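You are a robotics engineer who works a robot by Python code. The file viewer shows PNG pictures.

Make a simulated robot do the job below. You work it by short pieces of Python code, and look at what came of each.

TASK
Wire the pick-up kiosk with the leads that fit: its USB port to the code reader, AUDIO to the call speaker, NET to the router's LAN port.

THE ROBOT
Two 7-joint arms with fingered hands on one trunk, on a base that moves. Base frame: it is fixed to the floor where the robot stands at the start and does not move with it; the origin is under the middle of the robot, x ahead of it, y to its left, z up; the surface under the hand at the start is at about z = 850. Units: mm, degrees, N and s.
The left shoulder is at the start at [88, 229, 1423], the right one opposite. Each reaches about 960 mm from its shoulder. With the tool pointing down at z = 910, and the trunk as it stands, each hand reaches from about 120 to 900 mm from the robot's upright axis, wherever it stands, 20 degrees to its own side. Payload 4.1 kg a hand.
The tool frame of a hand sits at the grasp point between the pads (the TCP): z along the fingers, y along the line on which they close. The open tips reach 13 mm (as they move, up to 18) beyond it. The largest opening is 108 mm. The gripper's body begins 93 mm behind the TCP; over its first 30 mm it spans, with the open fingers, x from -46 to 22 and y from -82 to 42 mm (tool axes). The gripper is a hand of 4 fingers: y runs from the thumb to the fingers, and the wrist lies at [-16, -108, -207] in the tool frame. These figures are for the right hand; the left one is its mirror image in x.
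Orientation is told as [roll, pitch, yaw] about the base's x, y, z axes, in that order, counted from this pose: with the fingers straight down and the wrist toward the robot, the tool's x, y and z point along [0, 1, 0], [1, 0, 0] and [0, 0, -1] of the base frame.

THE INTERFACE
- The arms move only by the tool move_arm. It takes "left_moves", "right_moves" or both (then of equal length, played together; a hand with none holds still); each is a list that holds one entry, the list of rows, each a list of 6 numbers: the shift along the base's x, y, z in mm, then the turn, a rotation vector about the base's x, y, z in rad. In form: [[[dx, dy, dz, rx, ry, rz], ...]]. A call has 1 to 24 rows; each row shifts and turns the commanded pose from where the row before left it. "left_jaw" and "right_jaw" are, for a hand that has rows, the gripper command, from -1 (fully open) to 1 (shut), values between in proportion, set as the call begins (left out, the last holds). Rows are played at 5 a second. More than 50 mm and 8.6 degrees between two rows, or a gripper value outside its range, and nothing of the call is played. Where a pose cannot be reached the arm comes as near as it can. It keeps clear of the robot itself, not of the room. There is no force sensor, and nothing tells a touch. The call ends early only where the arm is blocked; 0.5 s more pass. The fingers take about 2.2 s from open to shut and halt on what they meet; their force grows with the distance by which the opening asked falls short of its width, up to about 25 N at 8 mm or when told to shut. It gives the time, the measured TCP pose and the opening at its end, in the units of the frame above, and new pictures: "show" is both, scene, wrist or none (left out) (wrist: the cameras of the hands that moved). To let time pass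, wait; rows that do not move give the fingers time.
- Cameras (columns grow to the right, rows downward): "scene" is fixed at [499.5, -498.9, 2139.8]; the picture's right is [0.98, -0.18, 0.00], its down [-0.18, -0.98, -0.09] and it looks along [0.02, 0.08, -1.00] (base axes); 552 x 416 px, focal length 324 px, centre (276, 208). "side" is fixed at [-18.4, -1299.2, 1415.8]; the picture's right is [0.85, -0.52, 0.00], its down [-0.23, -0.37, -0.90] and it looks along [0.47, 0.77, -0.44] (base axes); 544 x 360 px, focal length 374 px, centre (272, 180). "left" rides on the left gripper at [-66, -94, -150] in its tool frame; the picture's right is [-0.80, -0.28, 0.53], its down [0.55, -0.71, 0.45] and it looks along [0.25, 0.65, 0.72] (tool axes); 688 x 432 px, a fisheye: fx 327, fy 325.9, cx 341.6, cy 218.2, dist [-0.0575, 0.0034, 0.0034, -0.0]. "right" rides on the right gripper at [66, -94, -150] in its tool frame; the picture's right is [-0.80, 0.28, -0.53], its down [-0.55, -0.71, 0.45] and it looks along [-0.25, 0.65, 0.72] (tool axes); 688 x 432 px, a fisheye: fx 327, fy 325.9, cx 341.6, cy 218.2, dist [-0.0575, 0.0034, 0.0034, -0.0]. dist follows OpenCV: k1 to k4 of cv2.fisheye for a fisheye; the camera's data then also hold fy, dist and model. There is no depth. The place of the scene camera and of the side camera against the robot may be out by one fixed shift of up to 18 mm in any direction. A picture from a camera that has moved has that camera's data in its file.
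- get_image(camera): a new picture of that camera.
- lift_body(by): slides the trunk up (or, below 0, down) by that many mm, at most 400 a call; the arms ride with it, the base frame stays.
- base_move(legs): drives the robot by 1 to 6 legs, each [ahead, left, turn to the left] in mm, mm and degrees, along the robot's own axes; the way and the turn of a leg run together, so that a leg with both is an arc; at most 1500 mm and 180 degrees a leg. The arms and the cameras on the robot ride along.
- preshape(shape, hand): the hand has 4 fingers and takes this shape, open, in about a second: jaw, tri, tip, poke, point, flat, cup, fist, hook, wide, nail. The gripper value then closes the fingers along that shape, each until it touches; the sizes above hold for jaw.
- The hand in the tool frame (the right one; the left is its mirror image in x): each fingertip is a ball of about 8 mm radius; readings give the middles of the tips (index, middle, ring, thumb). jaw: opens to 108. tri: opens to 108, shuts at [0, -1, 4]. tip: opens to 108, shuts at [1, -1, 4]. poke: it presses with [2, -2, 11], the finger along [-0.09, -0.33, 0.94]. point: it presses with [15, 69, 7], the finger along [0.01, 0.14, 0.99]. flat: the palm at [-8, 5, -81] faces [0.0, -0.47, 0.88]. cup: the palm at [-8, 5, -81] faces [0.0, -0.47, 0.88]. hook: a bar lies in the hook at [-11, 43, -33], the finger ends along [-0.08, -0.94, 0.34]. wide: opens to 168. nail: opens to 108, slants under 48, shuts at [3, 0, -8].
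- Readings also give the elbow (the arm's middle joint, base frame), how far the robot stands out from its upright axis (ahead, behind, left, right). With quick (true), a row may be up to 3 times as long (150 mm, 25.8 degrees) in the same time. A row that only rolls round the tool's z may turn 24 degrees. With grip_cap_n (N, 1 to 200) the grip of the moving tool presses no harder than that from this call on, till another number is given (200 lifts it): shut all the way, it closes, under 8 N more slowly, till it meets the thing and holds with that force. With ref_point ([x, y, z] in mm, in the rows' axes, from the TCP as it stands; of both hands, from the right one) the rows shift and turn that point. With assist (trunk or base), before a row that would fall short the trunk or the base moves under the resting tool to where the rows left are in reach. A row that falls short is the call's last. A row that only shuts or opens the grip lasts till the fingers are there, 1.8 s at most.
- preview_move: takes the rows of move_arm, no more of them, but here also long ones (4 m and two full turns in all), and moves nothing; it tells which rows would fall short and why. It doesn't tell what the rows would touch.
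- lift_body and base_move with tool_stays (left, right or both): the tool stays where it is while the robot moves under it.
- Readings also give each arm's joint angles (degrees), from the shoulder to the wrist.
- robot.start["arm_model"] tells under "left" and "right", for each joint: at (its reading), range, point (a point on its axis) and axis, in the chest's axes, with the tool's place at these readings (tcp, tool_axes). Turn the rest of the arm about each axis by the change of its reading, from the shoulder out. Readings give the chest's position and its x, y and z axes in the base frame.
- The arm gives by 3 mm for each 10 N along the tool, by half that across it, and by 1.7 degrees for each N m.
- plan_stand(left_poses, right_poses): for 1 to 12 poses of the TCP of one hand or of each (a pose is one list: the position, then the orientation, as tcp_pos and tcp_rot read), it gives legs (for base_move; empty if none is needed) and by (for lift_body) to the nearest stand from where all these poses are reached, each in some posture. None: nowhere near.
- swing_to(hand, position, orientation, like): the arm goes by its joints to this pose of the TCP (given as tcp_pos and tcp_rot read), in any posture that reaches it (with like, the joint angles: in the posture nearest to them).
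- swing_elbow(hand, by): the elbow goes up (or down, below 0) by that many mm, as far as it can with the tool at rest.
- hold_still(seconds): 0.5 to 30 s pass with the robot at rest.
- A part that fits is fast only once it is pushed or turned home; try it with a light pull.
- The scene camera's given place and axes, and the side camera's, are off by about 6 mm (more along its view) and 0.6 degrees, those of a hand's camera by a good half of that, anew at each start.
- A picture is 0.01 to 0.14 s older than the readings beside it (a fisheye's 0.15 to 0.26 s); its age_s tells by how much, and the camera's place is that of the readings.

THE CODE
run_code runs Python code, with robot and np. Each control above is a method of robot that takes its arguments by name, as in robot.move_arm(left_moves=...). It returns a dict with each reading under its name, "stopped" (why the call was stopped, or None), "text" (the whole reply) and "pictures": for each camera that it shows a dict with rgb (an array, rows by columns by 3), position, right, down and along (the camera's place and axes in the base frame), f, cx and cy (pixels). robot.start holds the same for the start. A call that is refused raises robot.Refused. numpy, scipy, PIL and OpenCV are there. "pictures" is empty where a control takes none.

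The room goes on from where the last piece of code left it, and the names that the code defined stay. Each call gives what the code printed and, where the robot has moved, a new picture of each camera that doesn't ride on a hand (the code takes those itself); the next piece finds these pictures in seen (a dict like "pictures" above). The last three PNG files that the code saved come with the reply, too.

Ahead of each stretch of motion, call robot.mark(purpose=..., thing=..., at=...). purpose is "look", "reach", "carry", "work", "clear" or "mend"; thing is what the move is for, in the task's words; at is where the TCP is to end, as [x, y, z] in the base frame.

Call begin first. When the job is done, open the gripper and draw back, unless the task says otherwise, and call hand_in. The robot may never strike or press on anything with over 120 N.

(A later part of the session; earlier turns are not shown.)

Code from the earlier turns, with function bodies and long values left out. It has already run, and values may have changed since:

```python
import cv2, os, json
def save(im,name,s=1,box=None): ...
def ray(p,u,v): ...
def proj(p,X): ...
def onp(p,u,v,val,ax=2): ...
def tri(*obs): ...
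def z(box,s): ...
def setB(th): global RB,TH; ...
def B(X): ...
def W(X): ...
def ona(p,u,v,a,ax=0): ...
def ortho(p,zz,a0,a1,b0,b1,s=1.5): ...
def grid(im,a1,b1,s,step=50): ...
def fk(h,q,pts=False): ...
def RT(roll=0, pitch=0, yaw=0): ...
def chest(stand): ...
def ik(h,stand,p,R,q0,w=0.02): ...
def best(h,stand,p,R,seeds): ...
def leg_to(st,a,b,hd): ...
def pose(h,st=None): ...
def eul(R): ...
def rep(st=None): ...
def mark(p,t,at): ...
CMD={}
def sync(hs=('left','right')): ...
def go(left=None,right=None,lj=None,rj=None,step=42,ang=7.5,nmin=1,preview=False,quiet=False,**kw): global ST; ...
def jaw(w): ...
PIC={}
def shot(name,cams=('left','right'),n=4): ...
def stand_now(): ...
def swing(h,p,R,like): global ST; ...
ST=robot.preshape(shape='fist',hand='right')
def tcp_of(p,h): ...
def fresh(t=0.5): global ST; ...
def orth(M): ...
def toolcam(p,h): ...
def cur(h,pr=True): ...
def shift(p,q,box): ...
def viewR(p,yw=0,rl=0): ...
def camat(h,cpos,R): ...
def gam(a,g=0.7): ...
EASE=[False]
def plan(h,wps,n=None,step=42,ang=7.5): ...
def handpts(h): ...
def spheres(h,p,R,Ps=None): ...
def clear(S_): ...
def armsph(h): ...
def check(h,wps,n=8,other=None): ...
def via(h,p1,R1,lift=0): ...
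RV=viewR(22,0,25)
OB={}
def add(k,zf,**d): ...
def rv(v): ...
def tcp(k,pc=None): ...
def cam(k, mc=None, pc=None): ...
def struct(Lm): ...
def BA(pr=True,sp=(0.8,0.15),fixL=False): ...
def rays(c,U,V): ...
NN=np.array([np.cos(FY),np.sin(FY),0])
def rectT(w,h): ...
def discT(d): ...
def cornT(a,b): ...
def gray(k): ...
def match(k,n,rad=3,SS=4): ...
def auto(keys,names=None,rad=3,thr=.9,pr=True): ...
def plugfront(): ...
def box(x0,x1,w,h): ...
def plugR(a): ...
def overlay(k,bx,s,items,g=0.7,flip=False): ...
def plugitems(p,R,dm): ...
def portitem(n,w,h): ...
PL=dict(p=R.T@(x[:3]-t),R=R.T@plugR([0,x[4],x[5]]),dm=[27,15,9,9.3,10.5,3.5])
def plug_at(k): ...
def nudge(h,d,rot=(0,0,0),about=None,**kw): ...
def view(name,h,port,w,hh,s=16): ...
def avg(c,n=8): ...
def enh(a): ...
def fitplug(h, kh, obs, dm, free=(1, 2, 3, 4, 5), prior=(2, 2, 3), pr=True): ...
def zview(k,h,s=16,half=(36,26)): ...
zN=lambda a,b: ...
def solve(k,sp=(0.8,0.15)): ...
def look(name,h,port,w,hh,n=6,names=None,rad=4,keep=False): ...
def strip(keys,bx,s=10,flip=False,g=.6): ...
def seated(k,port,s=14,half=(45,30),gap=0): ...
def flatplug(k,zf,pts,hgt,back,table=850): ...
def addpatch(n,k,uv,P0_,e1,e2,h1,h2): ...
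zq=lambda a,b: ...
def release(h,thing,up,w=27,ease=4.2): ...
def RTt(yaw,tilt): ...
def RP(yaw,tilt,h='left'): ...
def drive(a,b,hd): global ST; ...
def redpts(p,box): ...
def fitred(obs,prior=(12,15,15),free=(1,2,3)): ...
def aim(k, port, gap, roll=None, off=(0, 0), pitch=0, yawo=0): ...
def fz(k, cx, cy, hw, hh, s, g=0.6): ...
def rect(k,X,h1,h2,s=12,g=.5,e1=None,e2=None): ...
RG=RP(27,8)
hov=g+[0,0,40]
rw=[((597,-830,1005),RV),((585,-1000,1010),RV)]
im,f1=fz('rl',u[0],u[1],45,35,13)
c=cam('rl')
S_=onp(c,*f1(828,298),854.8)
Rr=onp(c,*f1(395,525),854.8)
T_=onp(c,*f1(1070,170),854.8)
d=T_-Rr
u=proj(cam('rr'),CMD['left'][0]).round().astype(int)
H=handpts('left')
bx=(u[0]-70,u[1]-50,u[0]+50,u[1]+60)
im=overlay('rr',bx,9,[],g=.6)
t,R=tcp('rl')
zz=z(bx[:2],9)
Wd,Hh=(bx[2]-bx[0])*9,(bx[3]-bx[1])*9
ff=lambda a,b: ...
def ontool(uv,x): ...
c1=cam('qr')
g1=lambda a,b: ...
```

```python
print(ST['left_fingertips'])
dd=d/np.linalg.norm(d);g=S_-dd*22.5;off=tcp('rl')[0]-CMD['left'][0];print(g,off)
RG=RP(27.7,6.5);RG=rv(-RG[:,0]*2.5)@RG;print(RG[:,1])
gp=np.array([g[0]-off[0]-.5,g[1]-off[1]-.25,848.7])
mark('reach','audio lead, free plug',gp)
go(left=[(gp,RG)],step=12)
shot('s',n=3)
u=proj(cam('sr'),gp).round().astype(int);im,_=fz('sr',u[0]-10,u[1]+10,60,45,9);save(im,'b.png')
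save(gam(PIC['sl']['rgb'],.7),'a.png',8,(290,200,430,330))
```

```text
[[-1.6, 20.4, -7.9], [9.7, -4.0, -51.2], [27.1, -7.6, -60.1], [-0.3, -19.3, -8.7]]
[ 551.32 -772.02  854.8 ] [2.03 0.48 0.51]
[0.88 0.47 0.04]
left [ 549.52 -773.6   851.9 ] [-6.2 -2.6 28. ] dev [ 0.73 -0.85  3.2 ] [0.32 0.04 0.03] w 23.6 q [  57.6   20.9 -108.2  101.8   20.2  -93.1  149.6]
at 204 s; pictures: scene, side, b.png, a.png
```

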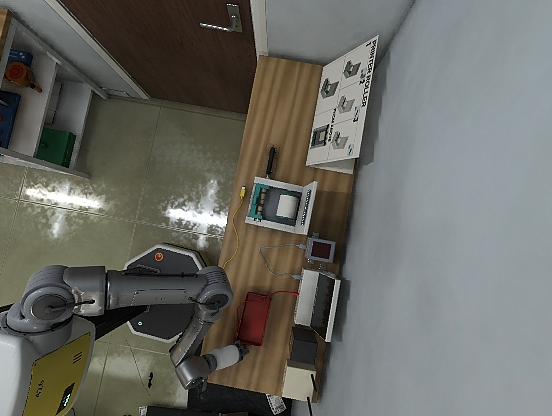

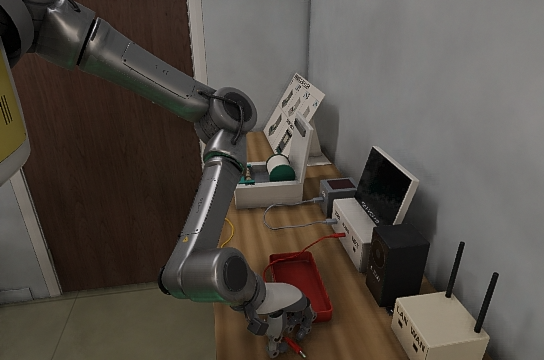

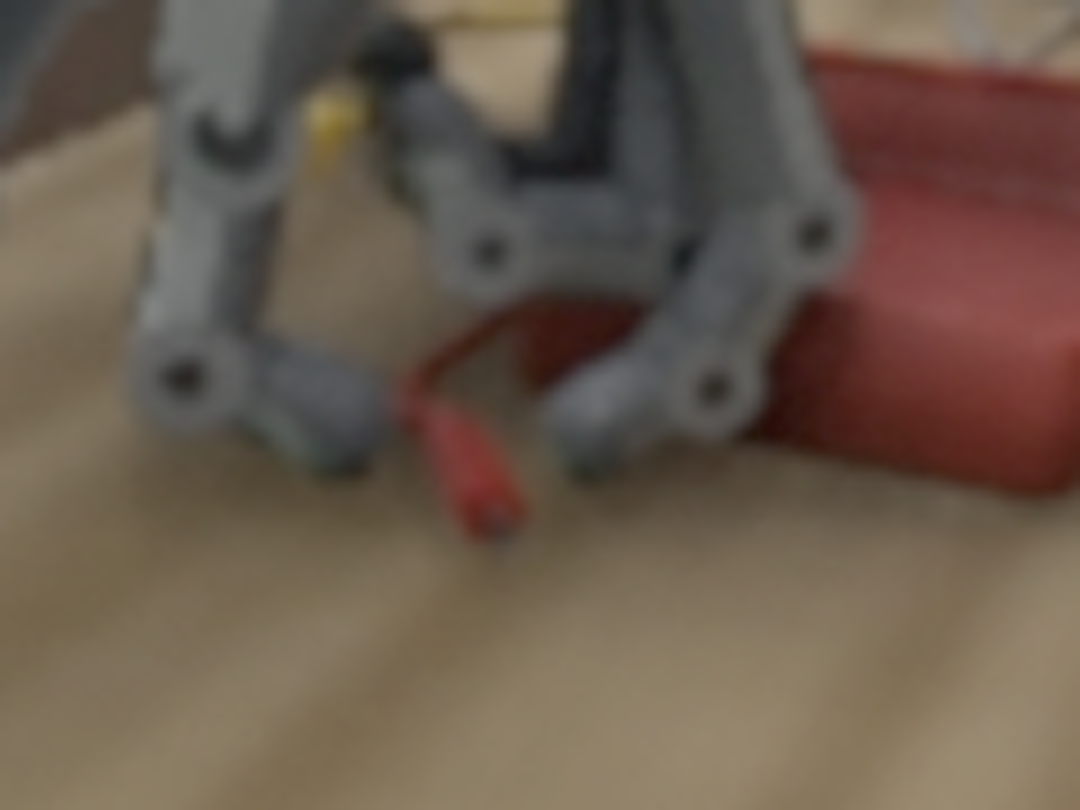

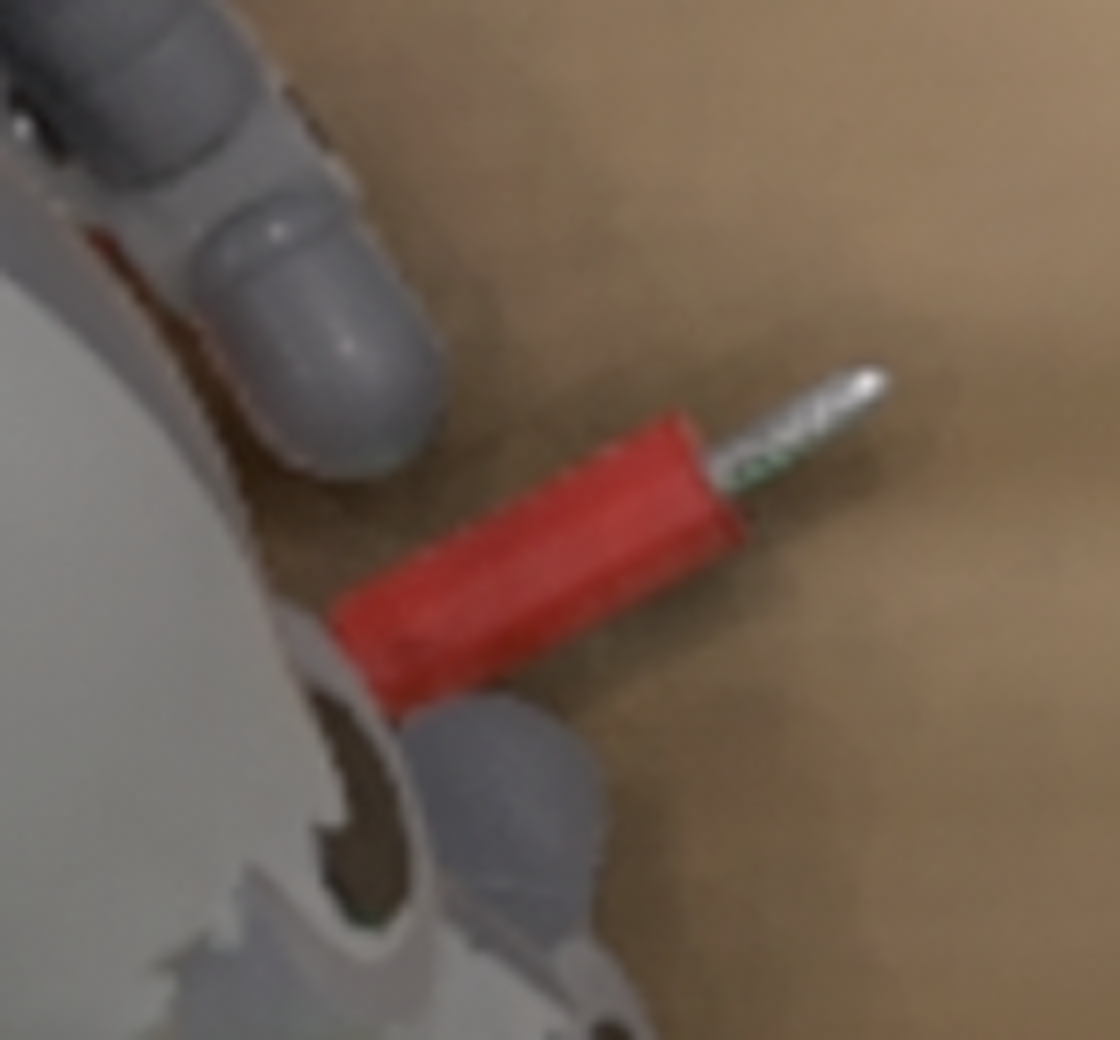

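```python
EASE[0]=False
nudge('left',[0,0,0],lj=1.0,grip_cap_n=6)
shot('t',cams=('left',),n=2)
mark('carry','audio lead to the call speaker',(660,-683,892))
nudge('left',[0,0,40],step=8,grip_cap_n=25)
shot('u',n=4)
save(strip(['tl','ul','kl'],(320,235,410,295),10,g=.7),'a.png')
u=proj(cam('ur'),CMD['left'][0]).round().astype(int);im,_=fz('ur',u[0]-10,u[1]+10,60,45,9);save(im,'b.png')
print(ST['left_fingertips'])
```

```text
left [ 549.02 -773.68  852.3 ] [-6.1 -2.7 28. ] dev [ 0.22 -0.93  3.6 ] [ 0.46 -0.    0.04] w 5.6 q [  57.6   20.9 -108.2  101.8   20.2  -93.1  149.5]
left [ 548.13 -773.58  887.2 ] [-6.3 -2.4 27.9] dev [-0.67 -0.83 -1.5 ] [ 0.14  0.17 -0.07] w 2.8 q [  59.6   23.1 -105.9  107.9   22.   -96.7  149. ]
[[-2.8, 9.8, -7.5], [8.2, -3.7, -61.9], [26.9, -4.4, -70.1], [-2.4, -9.6, -9.3]]
at 208 s; pictures: scene, side, a.png, b.png
```

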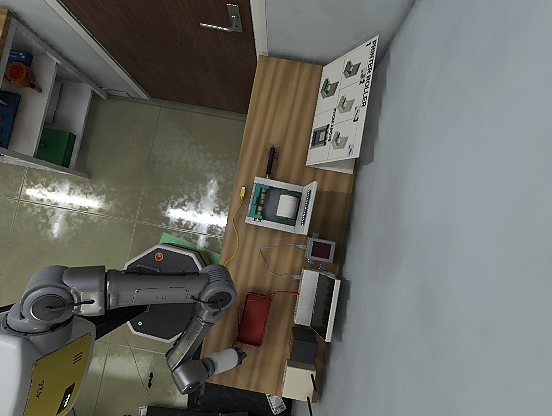

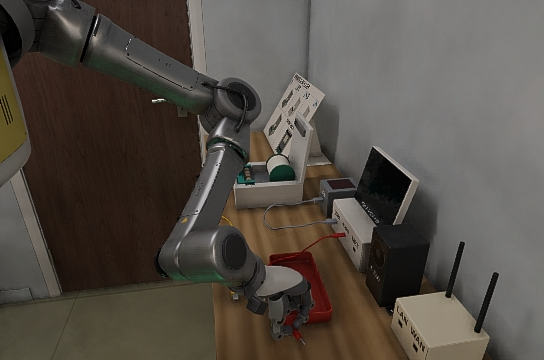

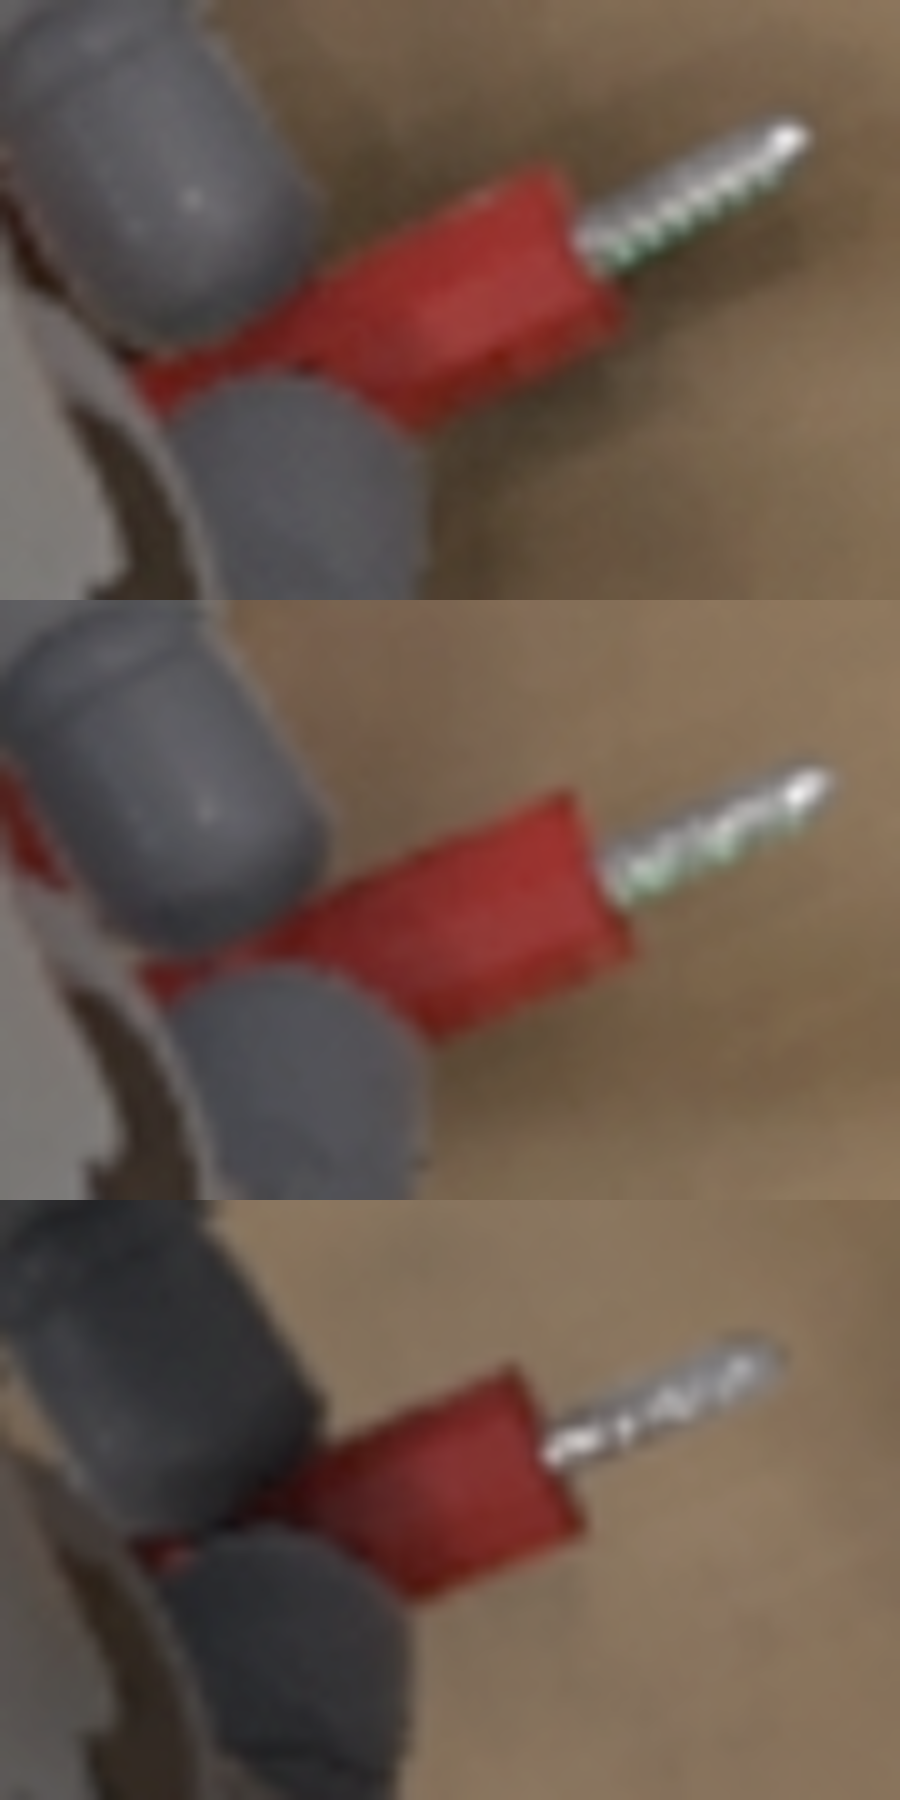

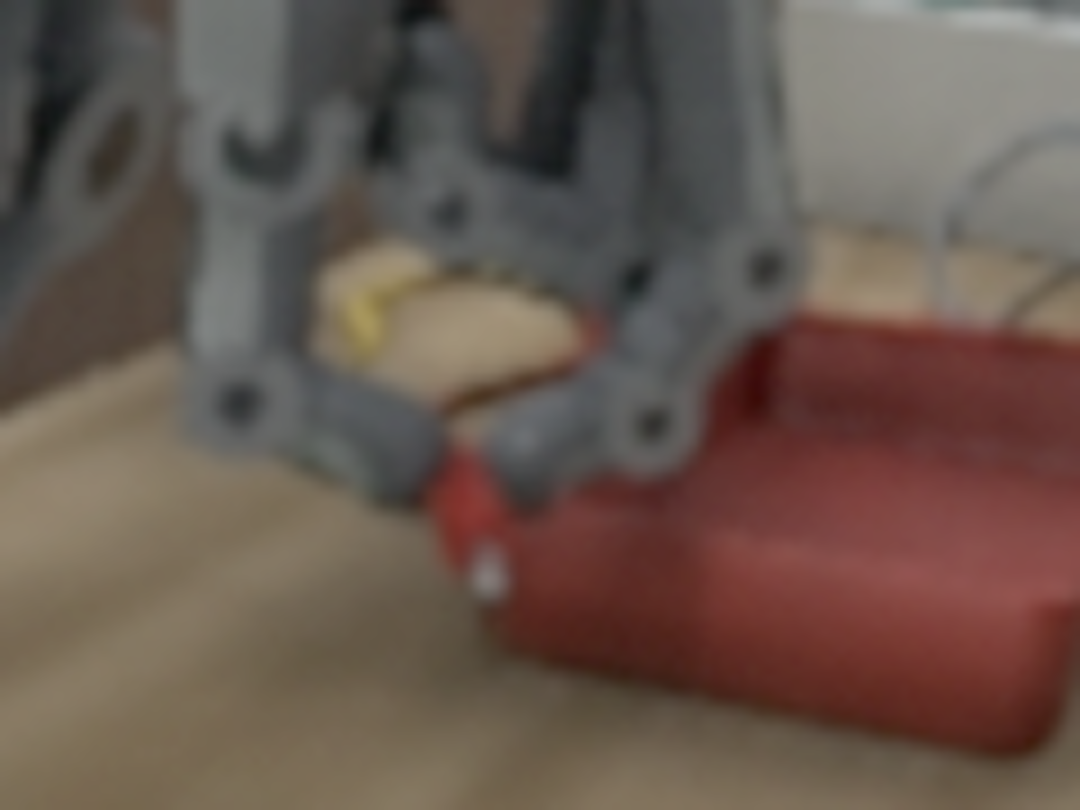

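```python
EASE[0]=True
wl=[((560,-765,925),RP(33,7)),((610,-725,938),RP(55,9)),((664,-684,897),RP(80,11))]
tv,_=camat('right',(680,-682-305,970),RV);print(tv)
S2=check('right',[(tv,RV)],3)
check('left',wl,5,other=S2)
go(left=wl,right=[((596,-930,1005),RV),(tv,RV)],step=25,ang=6)
shot('v',n=6)
save(np.vstack([gam(PIC['vl']['rgb'],.8),gam(PIC['vr']['rgb'],.8)[::-1,::-1]]),'c.png',1.5)
auto(['vl'],['kN','sp','sL','s1','s2','s3','s4','LAN'],4,thr=.85);auto(['vr'],['sp','sL','LAN','WAN','kN'],4,thr=.85)
solve('vl');solve('vr')
PL['p']=np.array([-23.3,2,1.5]);view('v','left','sp',3.8,3.8)
```

```text
[ 607.1  -812.71  969.83]
[ 592. -938.  997.] [ 27.  39. -29.  76. 123. -80. 114.] err 0.0 mrg 35 [(109, 'table', 5), (177, 'router', 5)] arms 104
[ 600. -875.  983.] [ 27.  32. -30.  77. 118. -77. 117.] err 0.0 mrg 38 [(72, 'table', 7), (154, 'router', 5)] arms 80
[ 607. -813.  970.] [ 28.  26. -32.  76. 113. -73. 118.] err 0.0 mrg 42 [(46, 'table', 7), (102, 'tray', 5)] arms 41
[ 568. -759.  929.] [  55.   26.  -94.  110.   25. -103.  146.] err 0.1 mrg 12 [(60, 'tray', 0), (78, 'table', 0)] arms 41
[ 593. -739.  937.] [  55.   26.  -90.  107.   29. -106.  151.] err 0.1 mrg 9 [(65, 'tray', 0), (86, 'table', 0)] arms 39
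[ 618. -719.  937.] [  56.   26.  -87.  103.   33. -108.  157.] err 0.1 mrg 7 [(65, 'tray', 0), (86, 'table', 0)] arms 46
[ 641. -701.  923.] [  52.   24.  -82.   95.   32. -110.  159.] err 0.1 mrg 5 [(51, 'tray', 0), (72, 'table', 0)] arms 57
[ 664. -684.  897.] [  34.    8.  -52.   77.   -1. -113.  138.] err 0.1 mrg 2 [(27, 'tray', 1), (46, 'table', 0)] arms 47
left [ 664.22 -684.47  898.  ] [-10.8  -0.1  79.8] dev [ 0.22 -0.47  1.  ] [ 0.13  0.18 -0.2 ] w 2.8 q [  56.    23.2  -85.9   87.6   40.6 -105.7  169.1]
right [ 607.13 -812.32  970.1 ] [-129.2   57.3  135.9] dev [0.03 0.39 0.27] [ 0.08 -0.25 -0.03] w 0.0 q [ 31.6  31.5 -41.4  77.1 122.4 -65.9 114.5]
vl [('kN', np.float64(0.99), [0.3, -0.4]), ('sp', np.float64(0.89), [0.7, -0.4]), ('sL', np.float64(0.91), [0.9, -1.0]), ('s2', np.float64(0.9), [0.1, -0.1]), ('s3', np.float64(0.94), [0.4, -0.1]), ('LAN', np.float64(0.99), [1.5, -0.8])]
vr [('sL', np.float64(0.87), [-1.1, -2.5]), ('LAN', np.float64(0.99), [-1.2, -3.0]), ('WAN', np.float64(0.99), [-0.8, -3.9]), ('kN', np.float64(0.97), [-0.7, -1.6])]
tip - port (n,t,z) [-44.06  -7.37  10.6 ] plug rpy [  6.42   1.92 -13.28] tcp-cmd [0.81 0.34 0.53]
at 212 s; pictures: scene, side, c.png, a.png, b.png
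```

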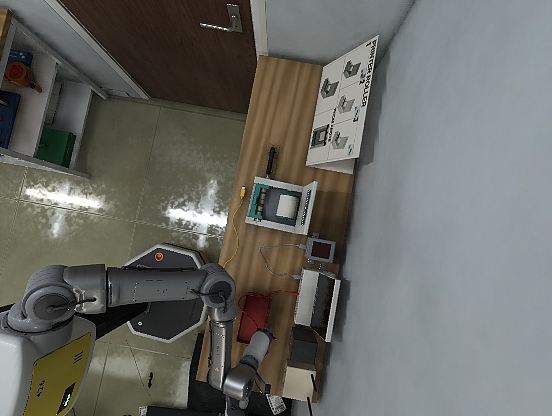

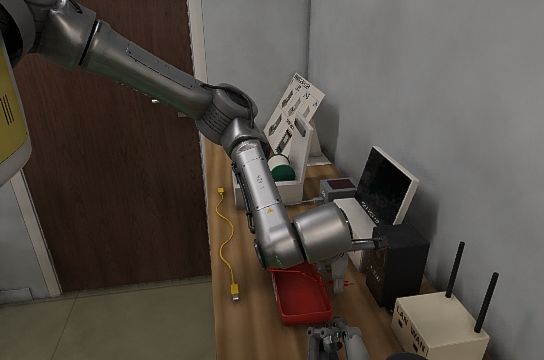

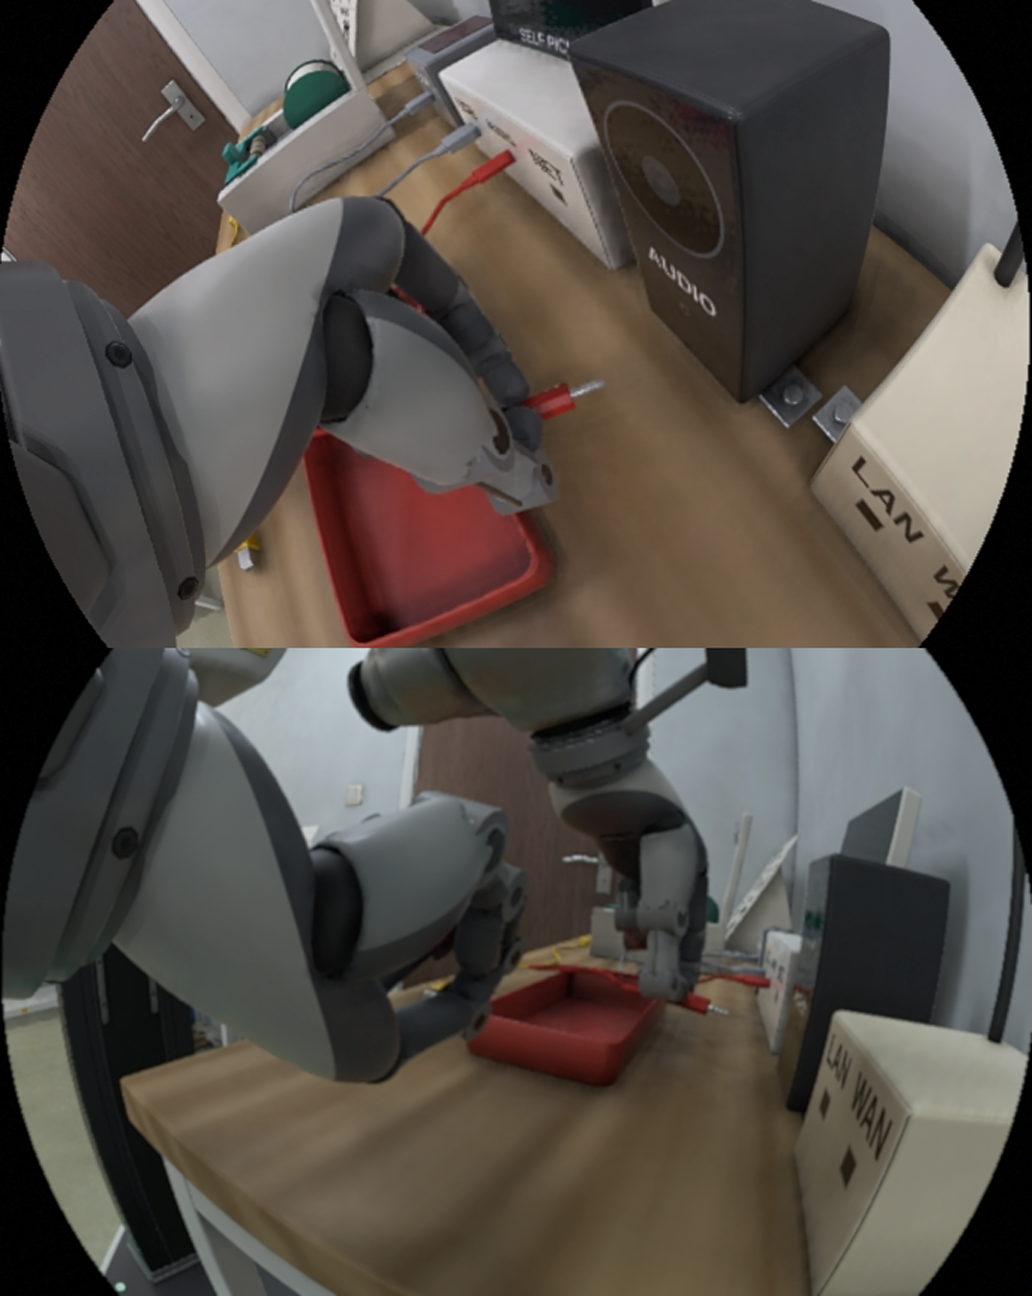

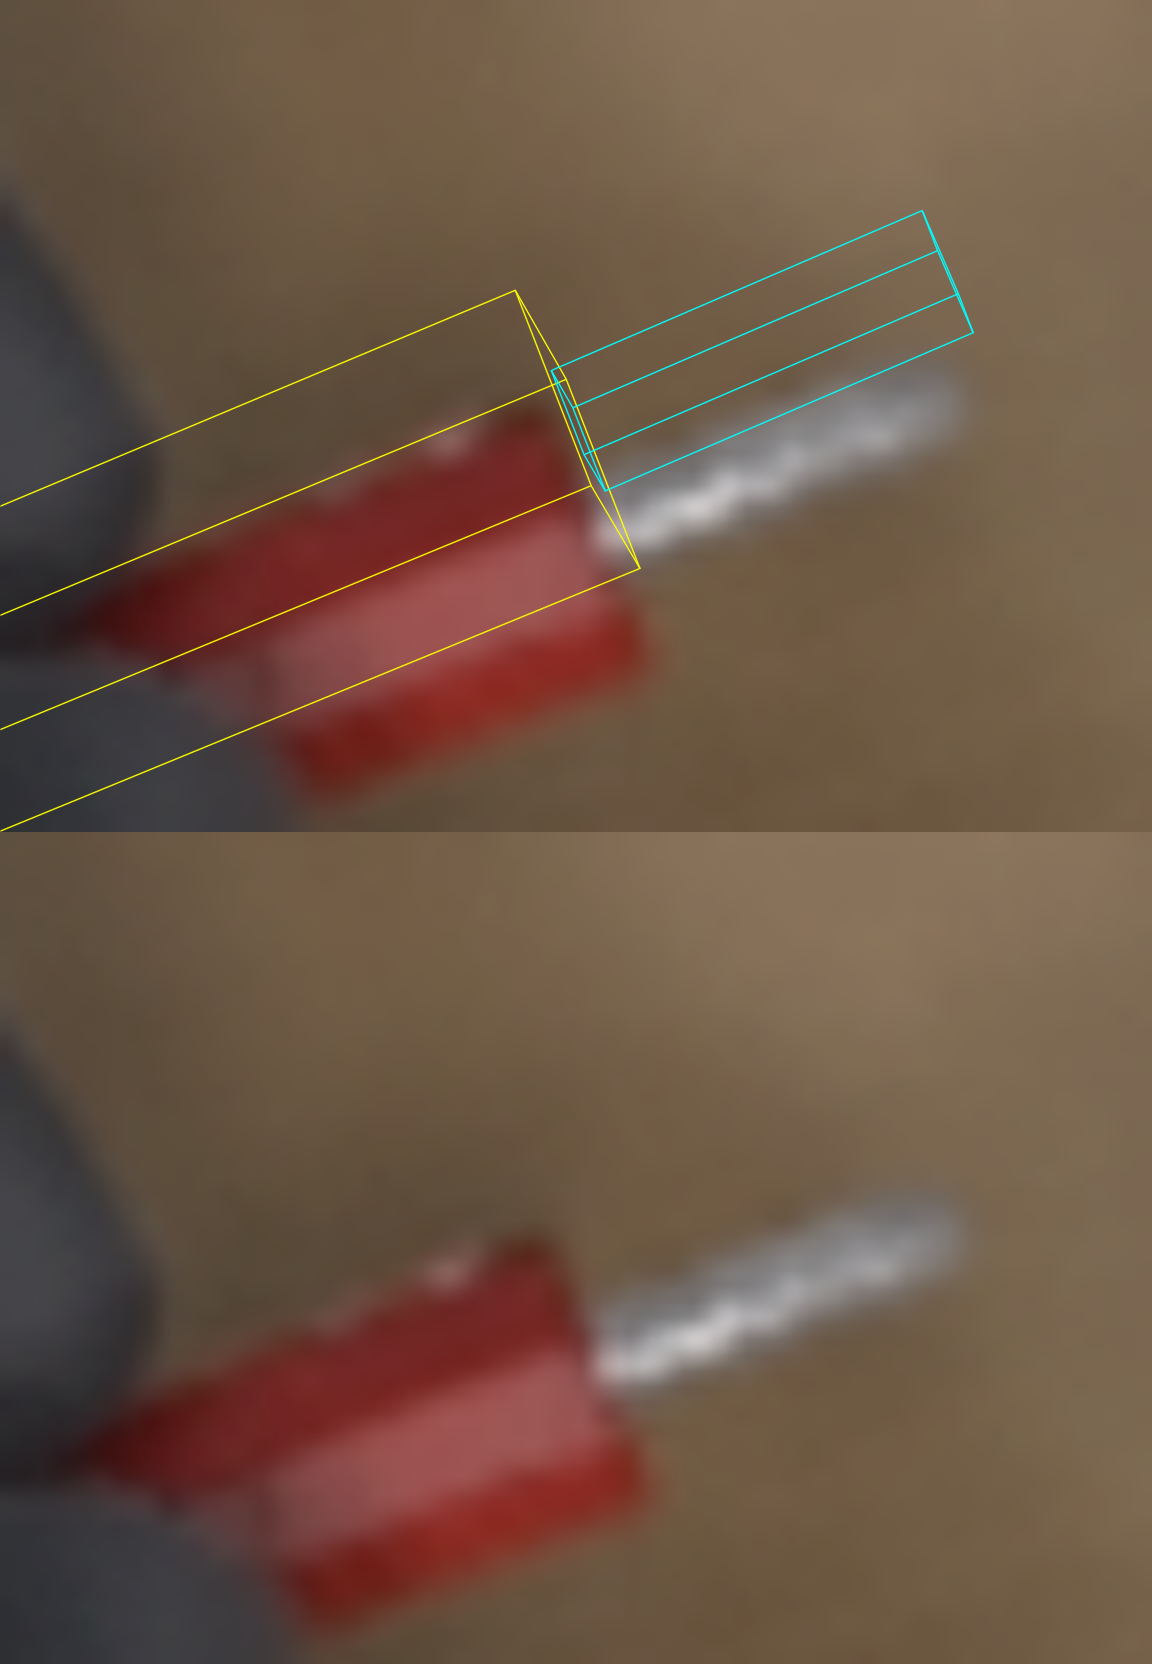

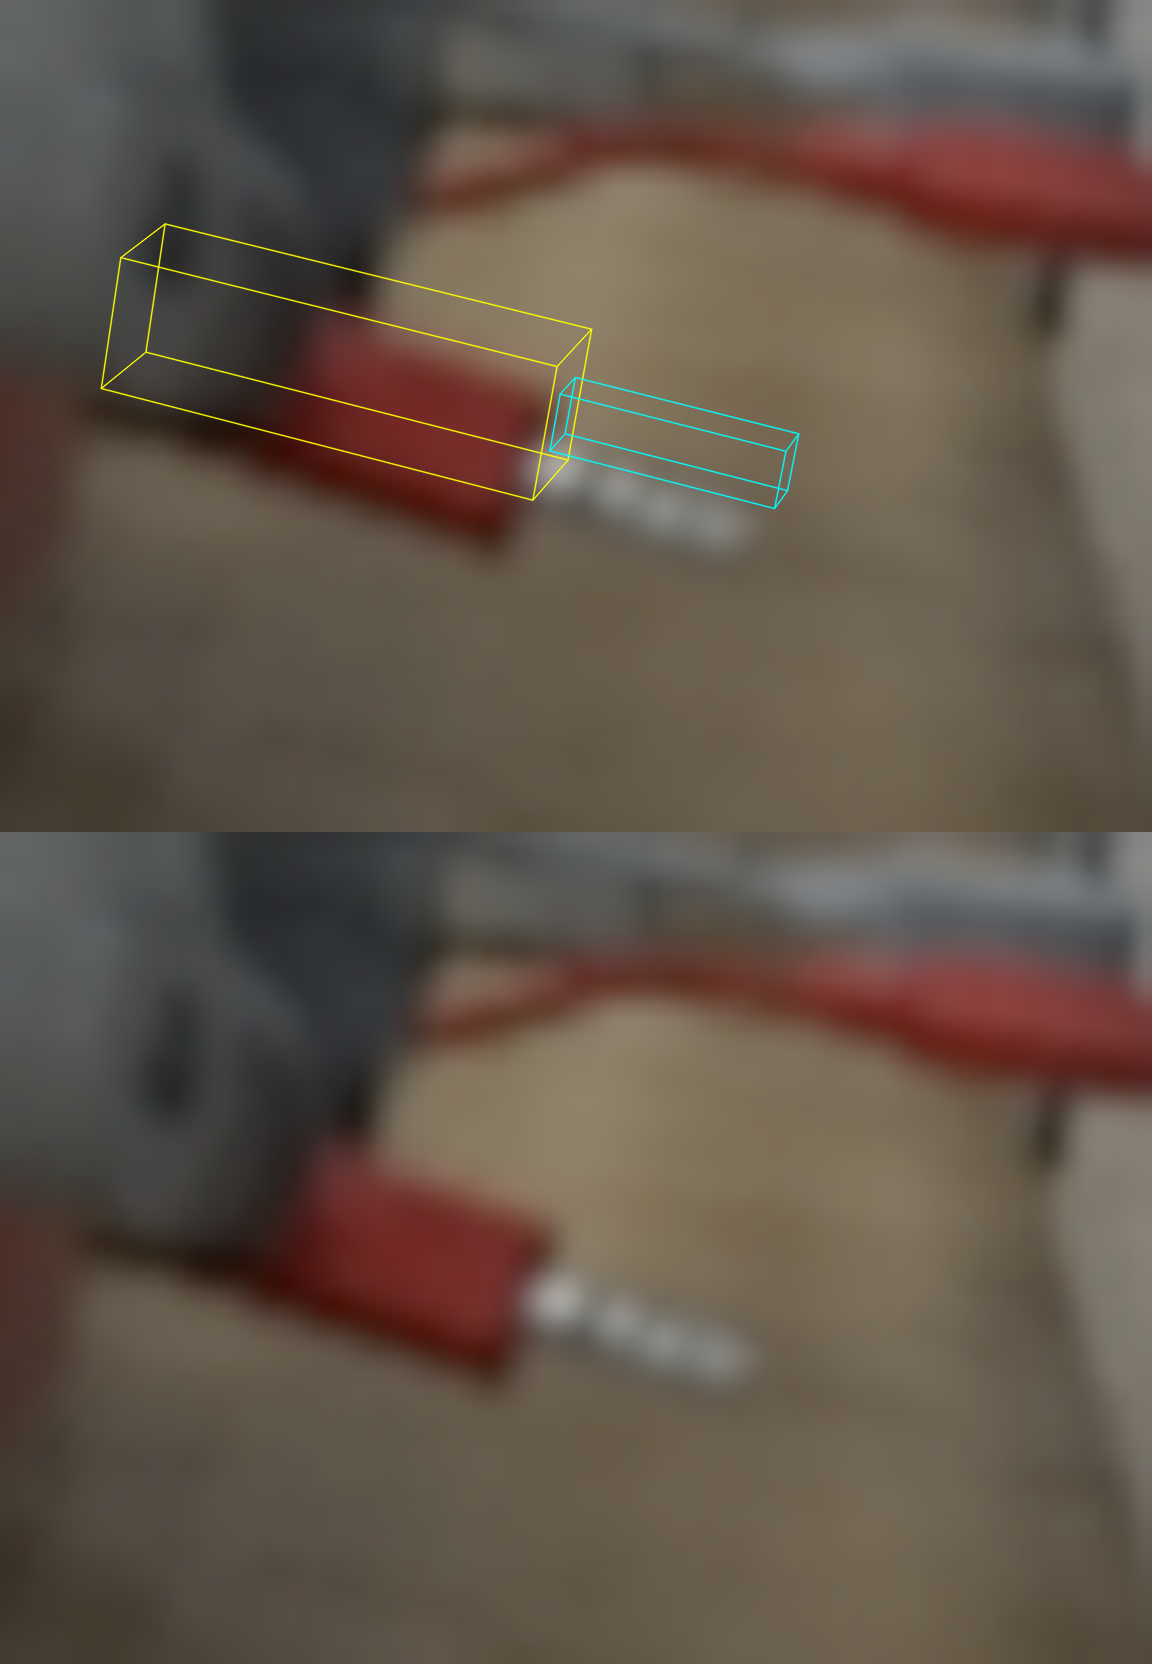

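```python
OB.pop(('vr','sL'),None)
zl=zview('vl','left');zr=zview('vr','left')
BA()
A0,A1=('b',0,0,0),('b',-1,0,0);T0,T1=('t',0,0,0),('t',1,0,0)
obs=[('vl',zl,A0,None,(603,1366),.4),('vl',zl,A0,A1,[(392,1453),(268,1508)],.25),('vl',zl,T0,T1,[(640,1347),(790,1293),(900,1250)],.25),('vl',zl,T1,None,(964,1230),.5),
('vr',zr,A0,A1,[(300,1225),(410,1266)],.3),('vr',zr,A0,None,(528,1302),.4),('vr',zr,T0,T1,[(600,1320),(660,1340),(725,1360)],.3),('vr',zr,T1,None,(752,1368),.5)]
PL['dm']=[26,9,9,14,3.5,3.5]
fitplug('left',None,obs,PL['dm'],free=(3,),prior=(.1,25,15))
view('v','left','sp',3.8,3.8)
EX,EY=np.array([1.,0,0]),np.array([0,1.,0]);z15=z((0,0),1.5)
for n,uv,zz_,hh in [('b1',(790,396),855,13),('b2',(838,410),855,8),('spB',(742,400),850,8),('kB',(615,265),850,10),('rT',(853,420),915,7),('spT',(740,112),996,3)]:
    print(n,addpatch(n,'vl',z15(*uv),np.array([0,0,zz_*1.]),EX,EY,hh,hh));OB.pop(('vl',n))
p1,R1=aim('vl','sp',5);print(p1,eul(R1))
check('left',[(p1,R1),(p1+NN*22,R1)],4)
go(left=[(p1,R1),(p1+NN*22,R1)],preview=True)
```

```text
cost 83.8 n 175 rms 0.17
{'left': array([ 2.16, -0.38,  0.71,  0.16,  0.06, -0.  ]), 'right': array([ 3.21,  4.18,  1.02, -0.02, -0.2 ,  0.25])}
sd mount [0.45 0.65 0.64 0.07 0.06 0.07 0.57 0.65 0.51 0.07 0.08 0.09]
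LAN [ 744.28 -796.3   889.58]
WAN [ 743.6  -848.21  889.55]
kA [ 748.3  -512.51  888.95]
kN [ 747.48 -574.48  889.16]
kU [ 749.11 -450.53  888.83]
rU [ 750.67 -332.77  888.8 ]
s1 [ 807.26 -474.3   946.42]
s2 [ 806.46 -492.48  944.41]
s3 [ 806.92 -516.24  947.21]
s4 [ 805.74 -548.33  945.54]
sL [ 745.99 -682.31  909.03]
sp [ 745.93 -682.46  889.39]
wBL [ 835.25 -305.51  934.05]
wBR [ 834.65 -361.79  934.05]
wFL [ 767.35 -304.68  934.05]
wFR [ 766.71 -360.92  934.03]
worst [(('2l', 'kU'), [0.9, -0.3]), (('Ar', 'sp'), [-0.7, -0.1]), (('ml', 'wFR'), [-0.3, -0.2]), (('2l', 'kA'), [-0.3, 0.2]), (('kl', 'wFR'), [-0.3, 0.0]), (('kl', 'wFL'), [0.3, -0.0])]
pose corr rms [0.51 0.5  0.58 0.05 0.06 0.06]
p [-21.75  -0.62   4.42] ang [-0.   15.94 -2.04] dims [26.    9.    9.   13.82  3.5   3.5 ] sd [0.18 0.12 0.14 0.1  0.81 0.72] res [ 0.1  0.6  0.2 -1.1 -1.8  0.1  0.7  0.1 -1.2  0.6 -0.7 -0.   0.5 -0.3 -0.1 -0.1  0.6  0.1 -0.   0.6 -0.1 -0.4]
tip - port (n,t,z) [-45.66  -9.52   6.88] plug rpy [  0.49   4.99 -12.25] tcp-cmd [0.95 0.24 0.67]
b1 [ 765.79 -732.43  855.  ]
b2 [ 778.33 -753.57  855.  ]
spB [ 749.32 -716.81  850.  ]
kB [ 752.02 -608.02  850.  ]
rT [ 751.03 -768.41  915.  ]
spT [ 750.68 -716.68  996.  ]
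[ 704.03 -682.19  886.99] [-15.99   0.08  91.34]
[ 673. -683.  892.] [  37.   10.  -55.   75.    4. -112.  145.] err 0.1 mrg 3 [(25, 'tray', 1), (41, 'table', 0)] arms 37
[ 687. -682.  888.] [  31.   -5.  -31.   63.  -25. -104.  131.] err 0.0 mrg 11 [(32, 'tray', 1), (37, 'table', 0)] arms 29
[ 703. -682.  887.] [  33.   -9.  -25.   56.  -29. -101.  133.] err 0.0 mrg 14 [(36, 'table', 0), (38, 'spk', 2)] arms 25
[ 726. -683.  887.] [ 38.  -8. -24.  50. -27. -99. 134.] err 0.0 mrg 15 [(15, 'spk', 2), (36, 'kiosk', 5)] arms 30
4 every row is in reach
left fingertips at the last pose, as now bent (base frame): [[449.0, -883.0, 896.0], [419.0, -887.0, 946.0], [400.0, -882.0, 949.0], [441.0, -901.0, 897.0]]
at 212 s; pictures: scene, side, a.png, b.png
```

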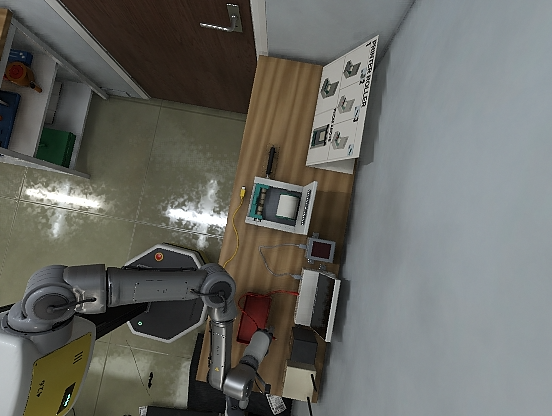

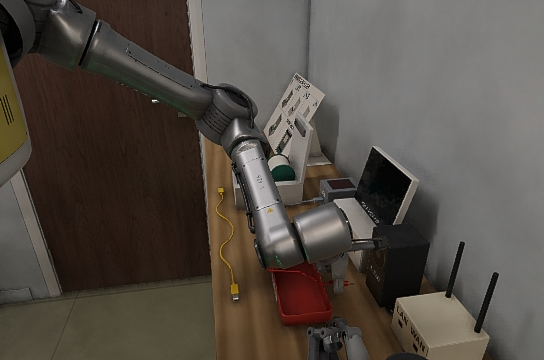

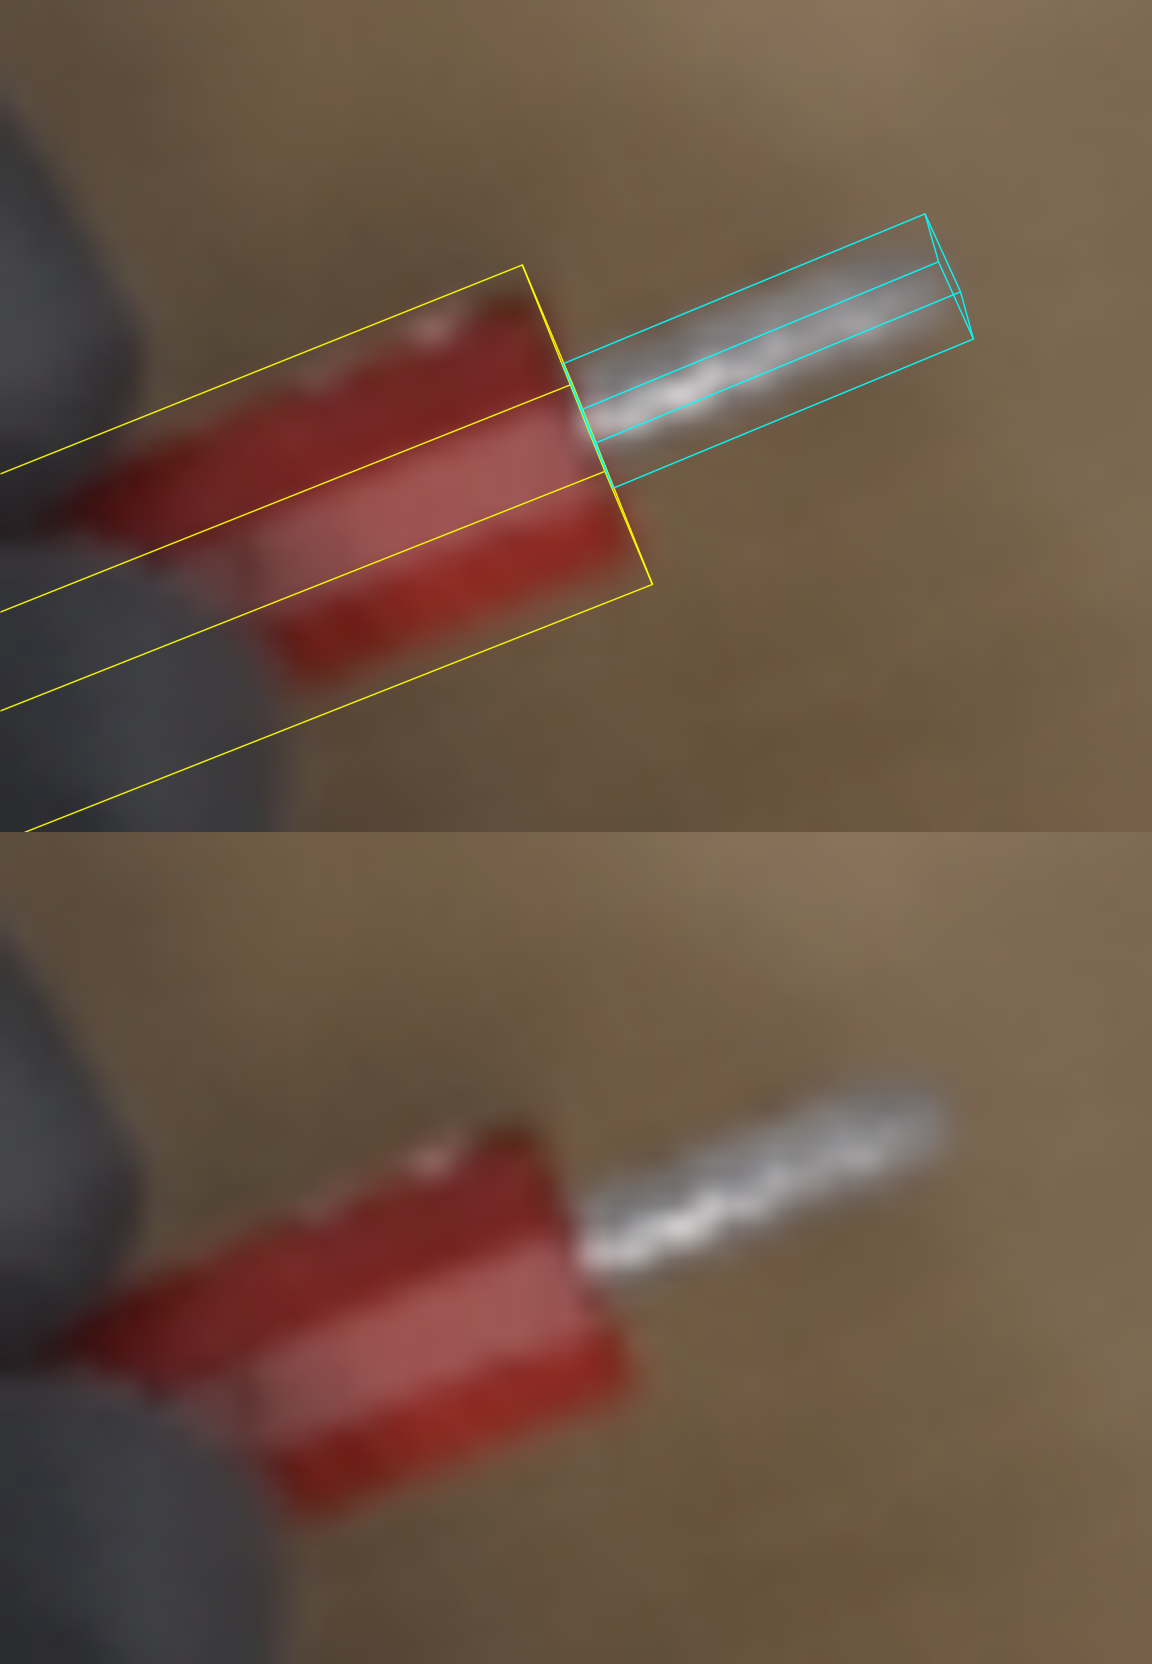

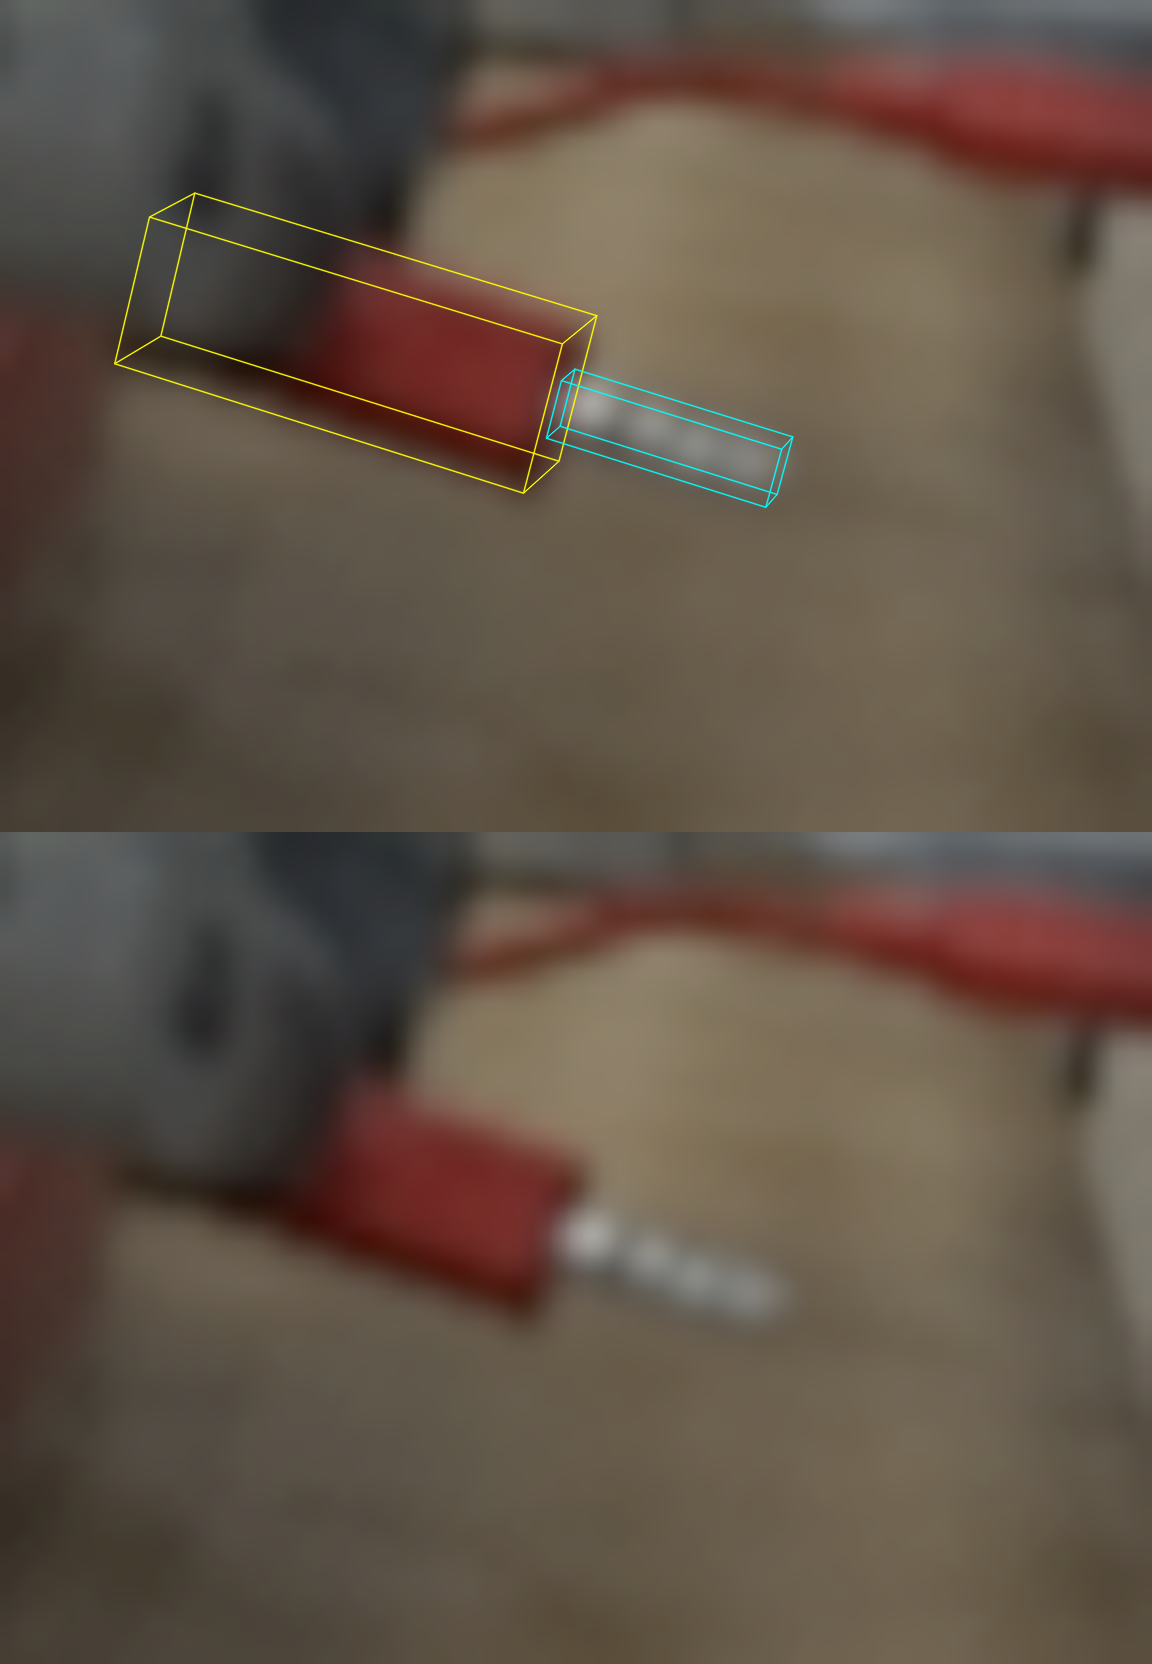

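```python
go(left=[(p1,R1)],step=14,ang=4)
NM={'l':['kN','sp','sL','LAN','b1','b2','spB','kB','rT','s1','s2'],'r':['kN','LAN','WAN']}
look('w','left','sp',3.8,3.8,names=NM)
save(np.vstack([gam(PIC['wl']['rgb'],.8),gam(PIC['wr']['rgb'],.8)[::-1,::-1]]),'c.png',1.5)
```

```text
left [ 704.77 -681.09  887.4 ] [-15.8  -0.1  91.4] dev [0.74 1.1  0.41] [0.18 0.2  0.06] w 1.6 q [  55.3   17.7  -81.8   73.6   39.  -104.6  172.9]
wl [('s2', np.float64(0.93), [0.3, -1.5])]
wr [('kN', np.float64(0.98), [-0.7, -1.2]), ('LAN', np.float64(0.99), [-0.6, -2.5]), ('WAN', np.float64(0.99), [-0.4, -3.2])]
tip - port (n,t,z) [-4.91 -0.01 -0.29] plug rpy [ 0.48  0.14 -0.59] tcp-cmd [1.04 0.03 0.47]
at 213 s; pictures: scene, side, a.png, b.png, c.png
```

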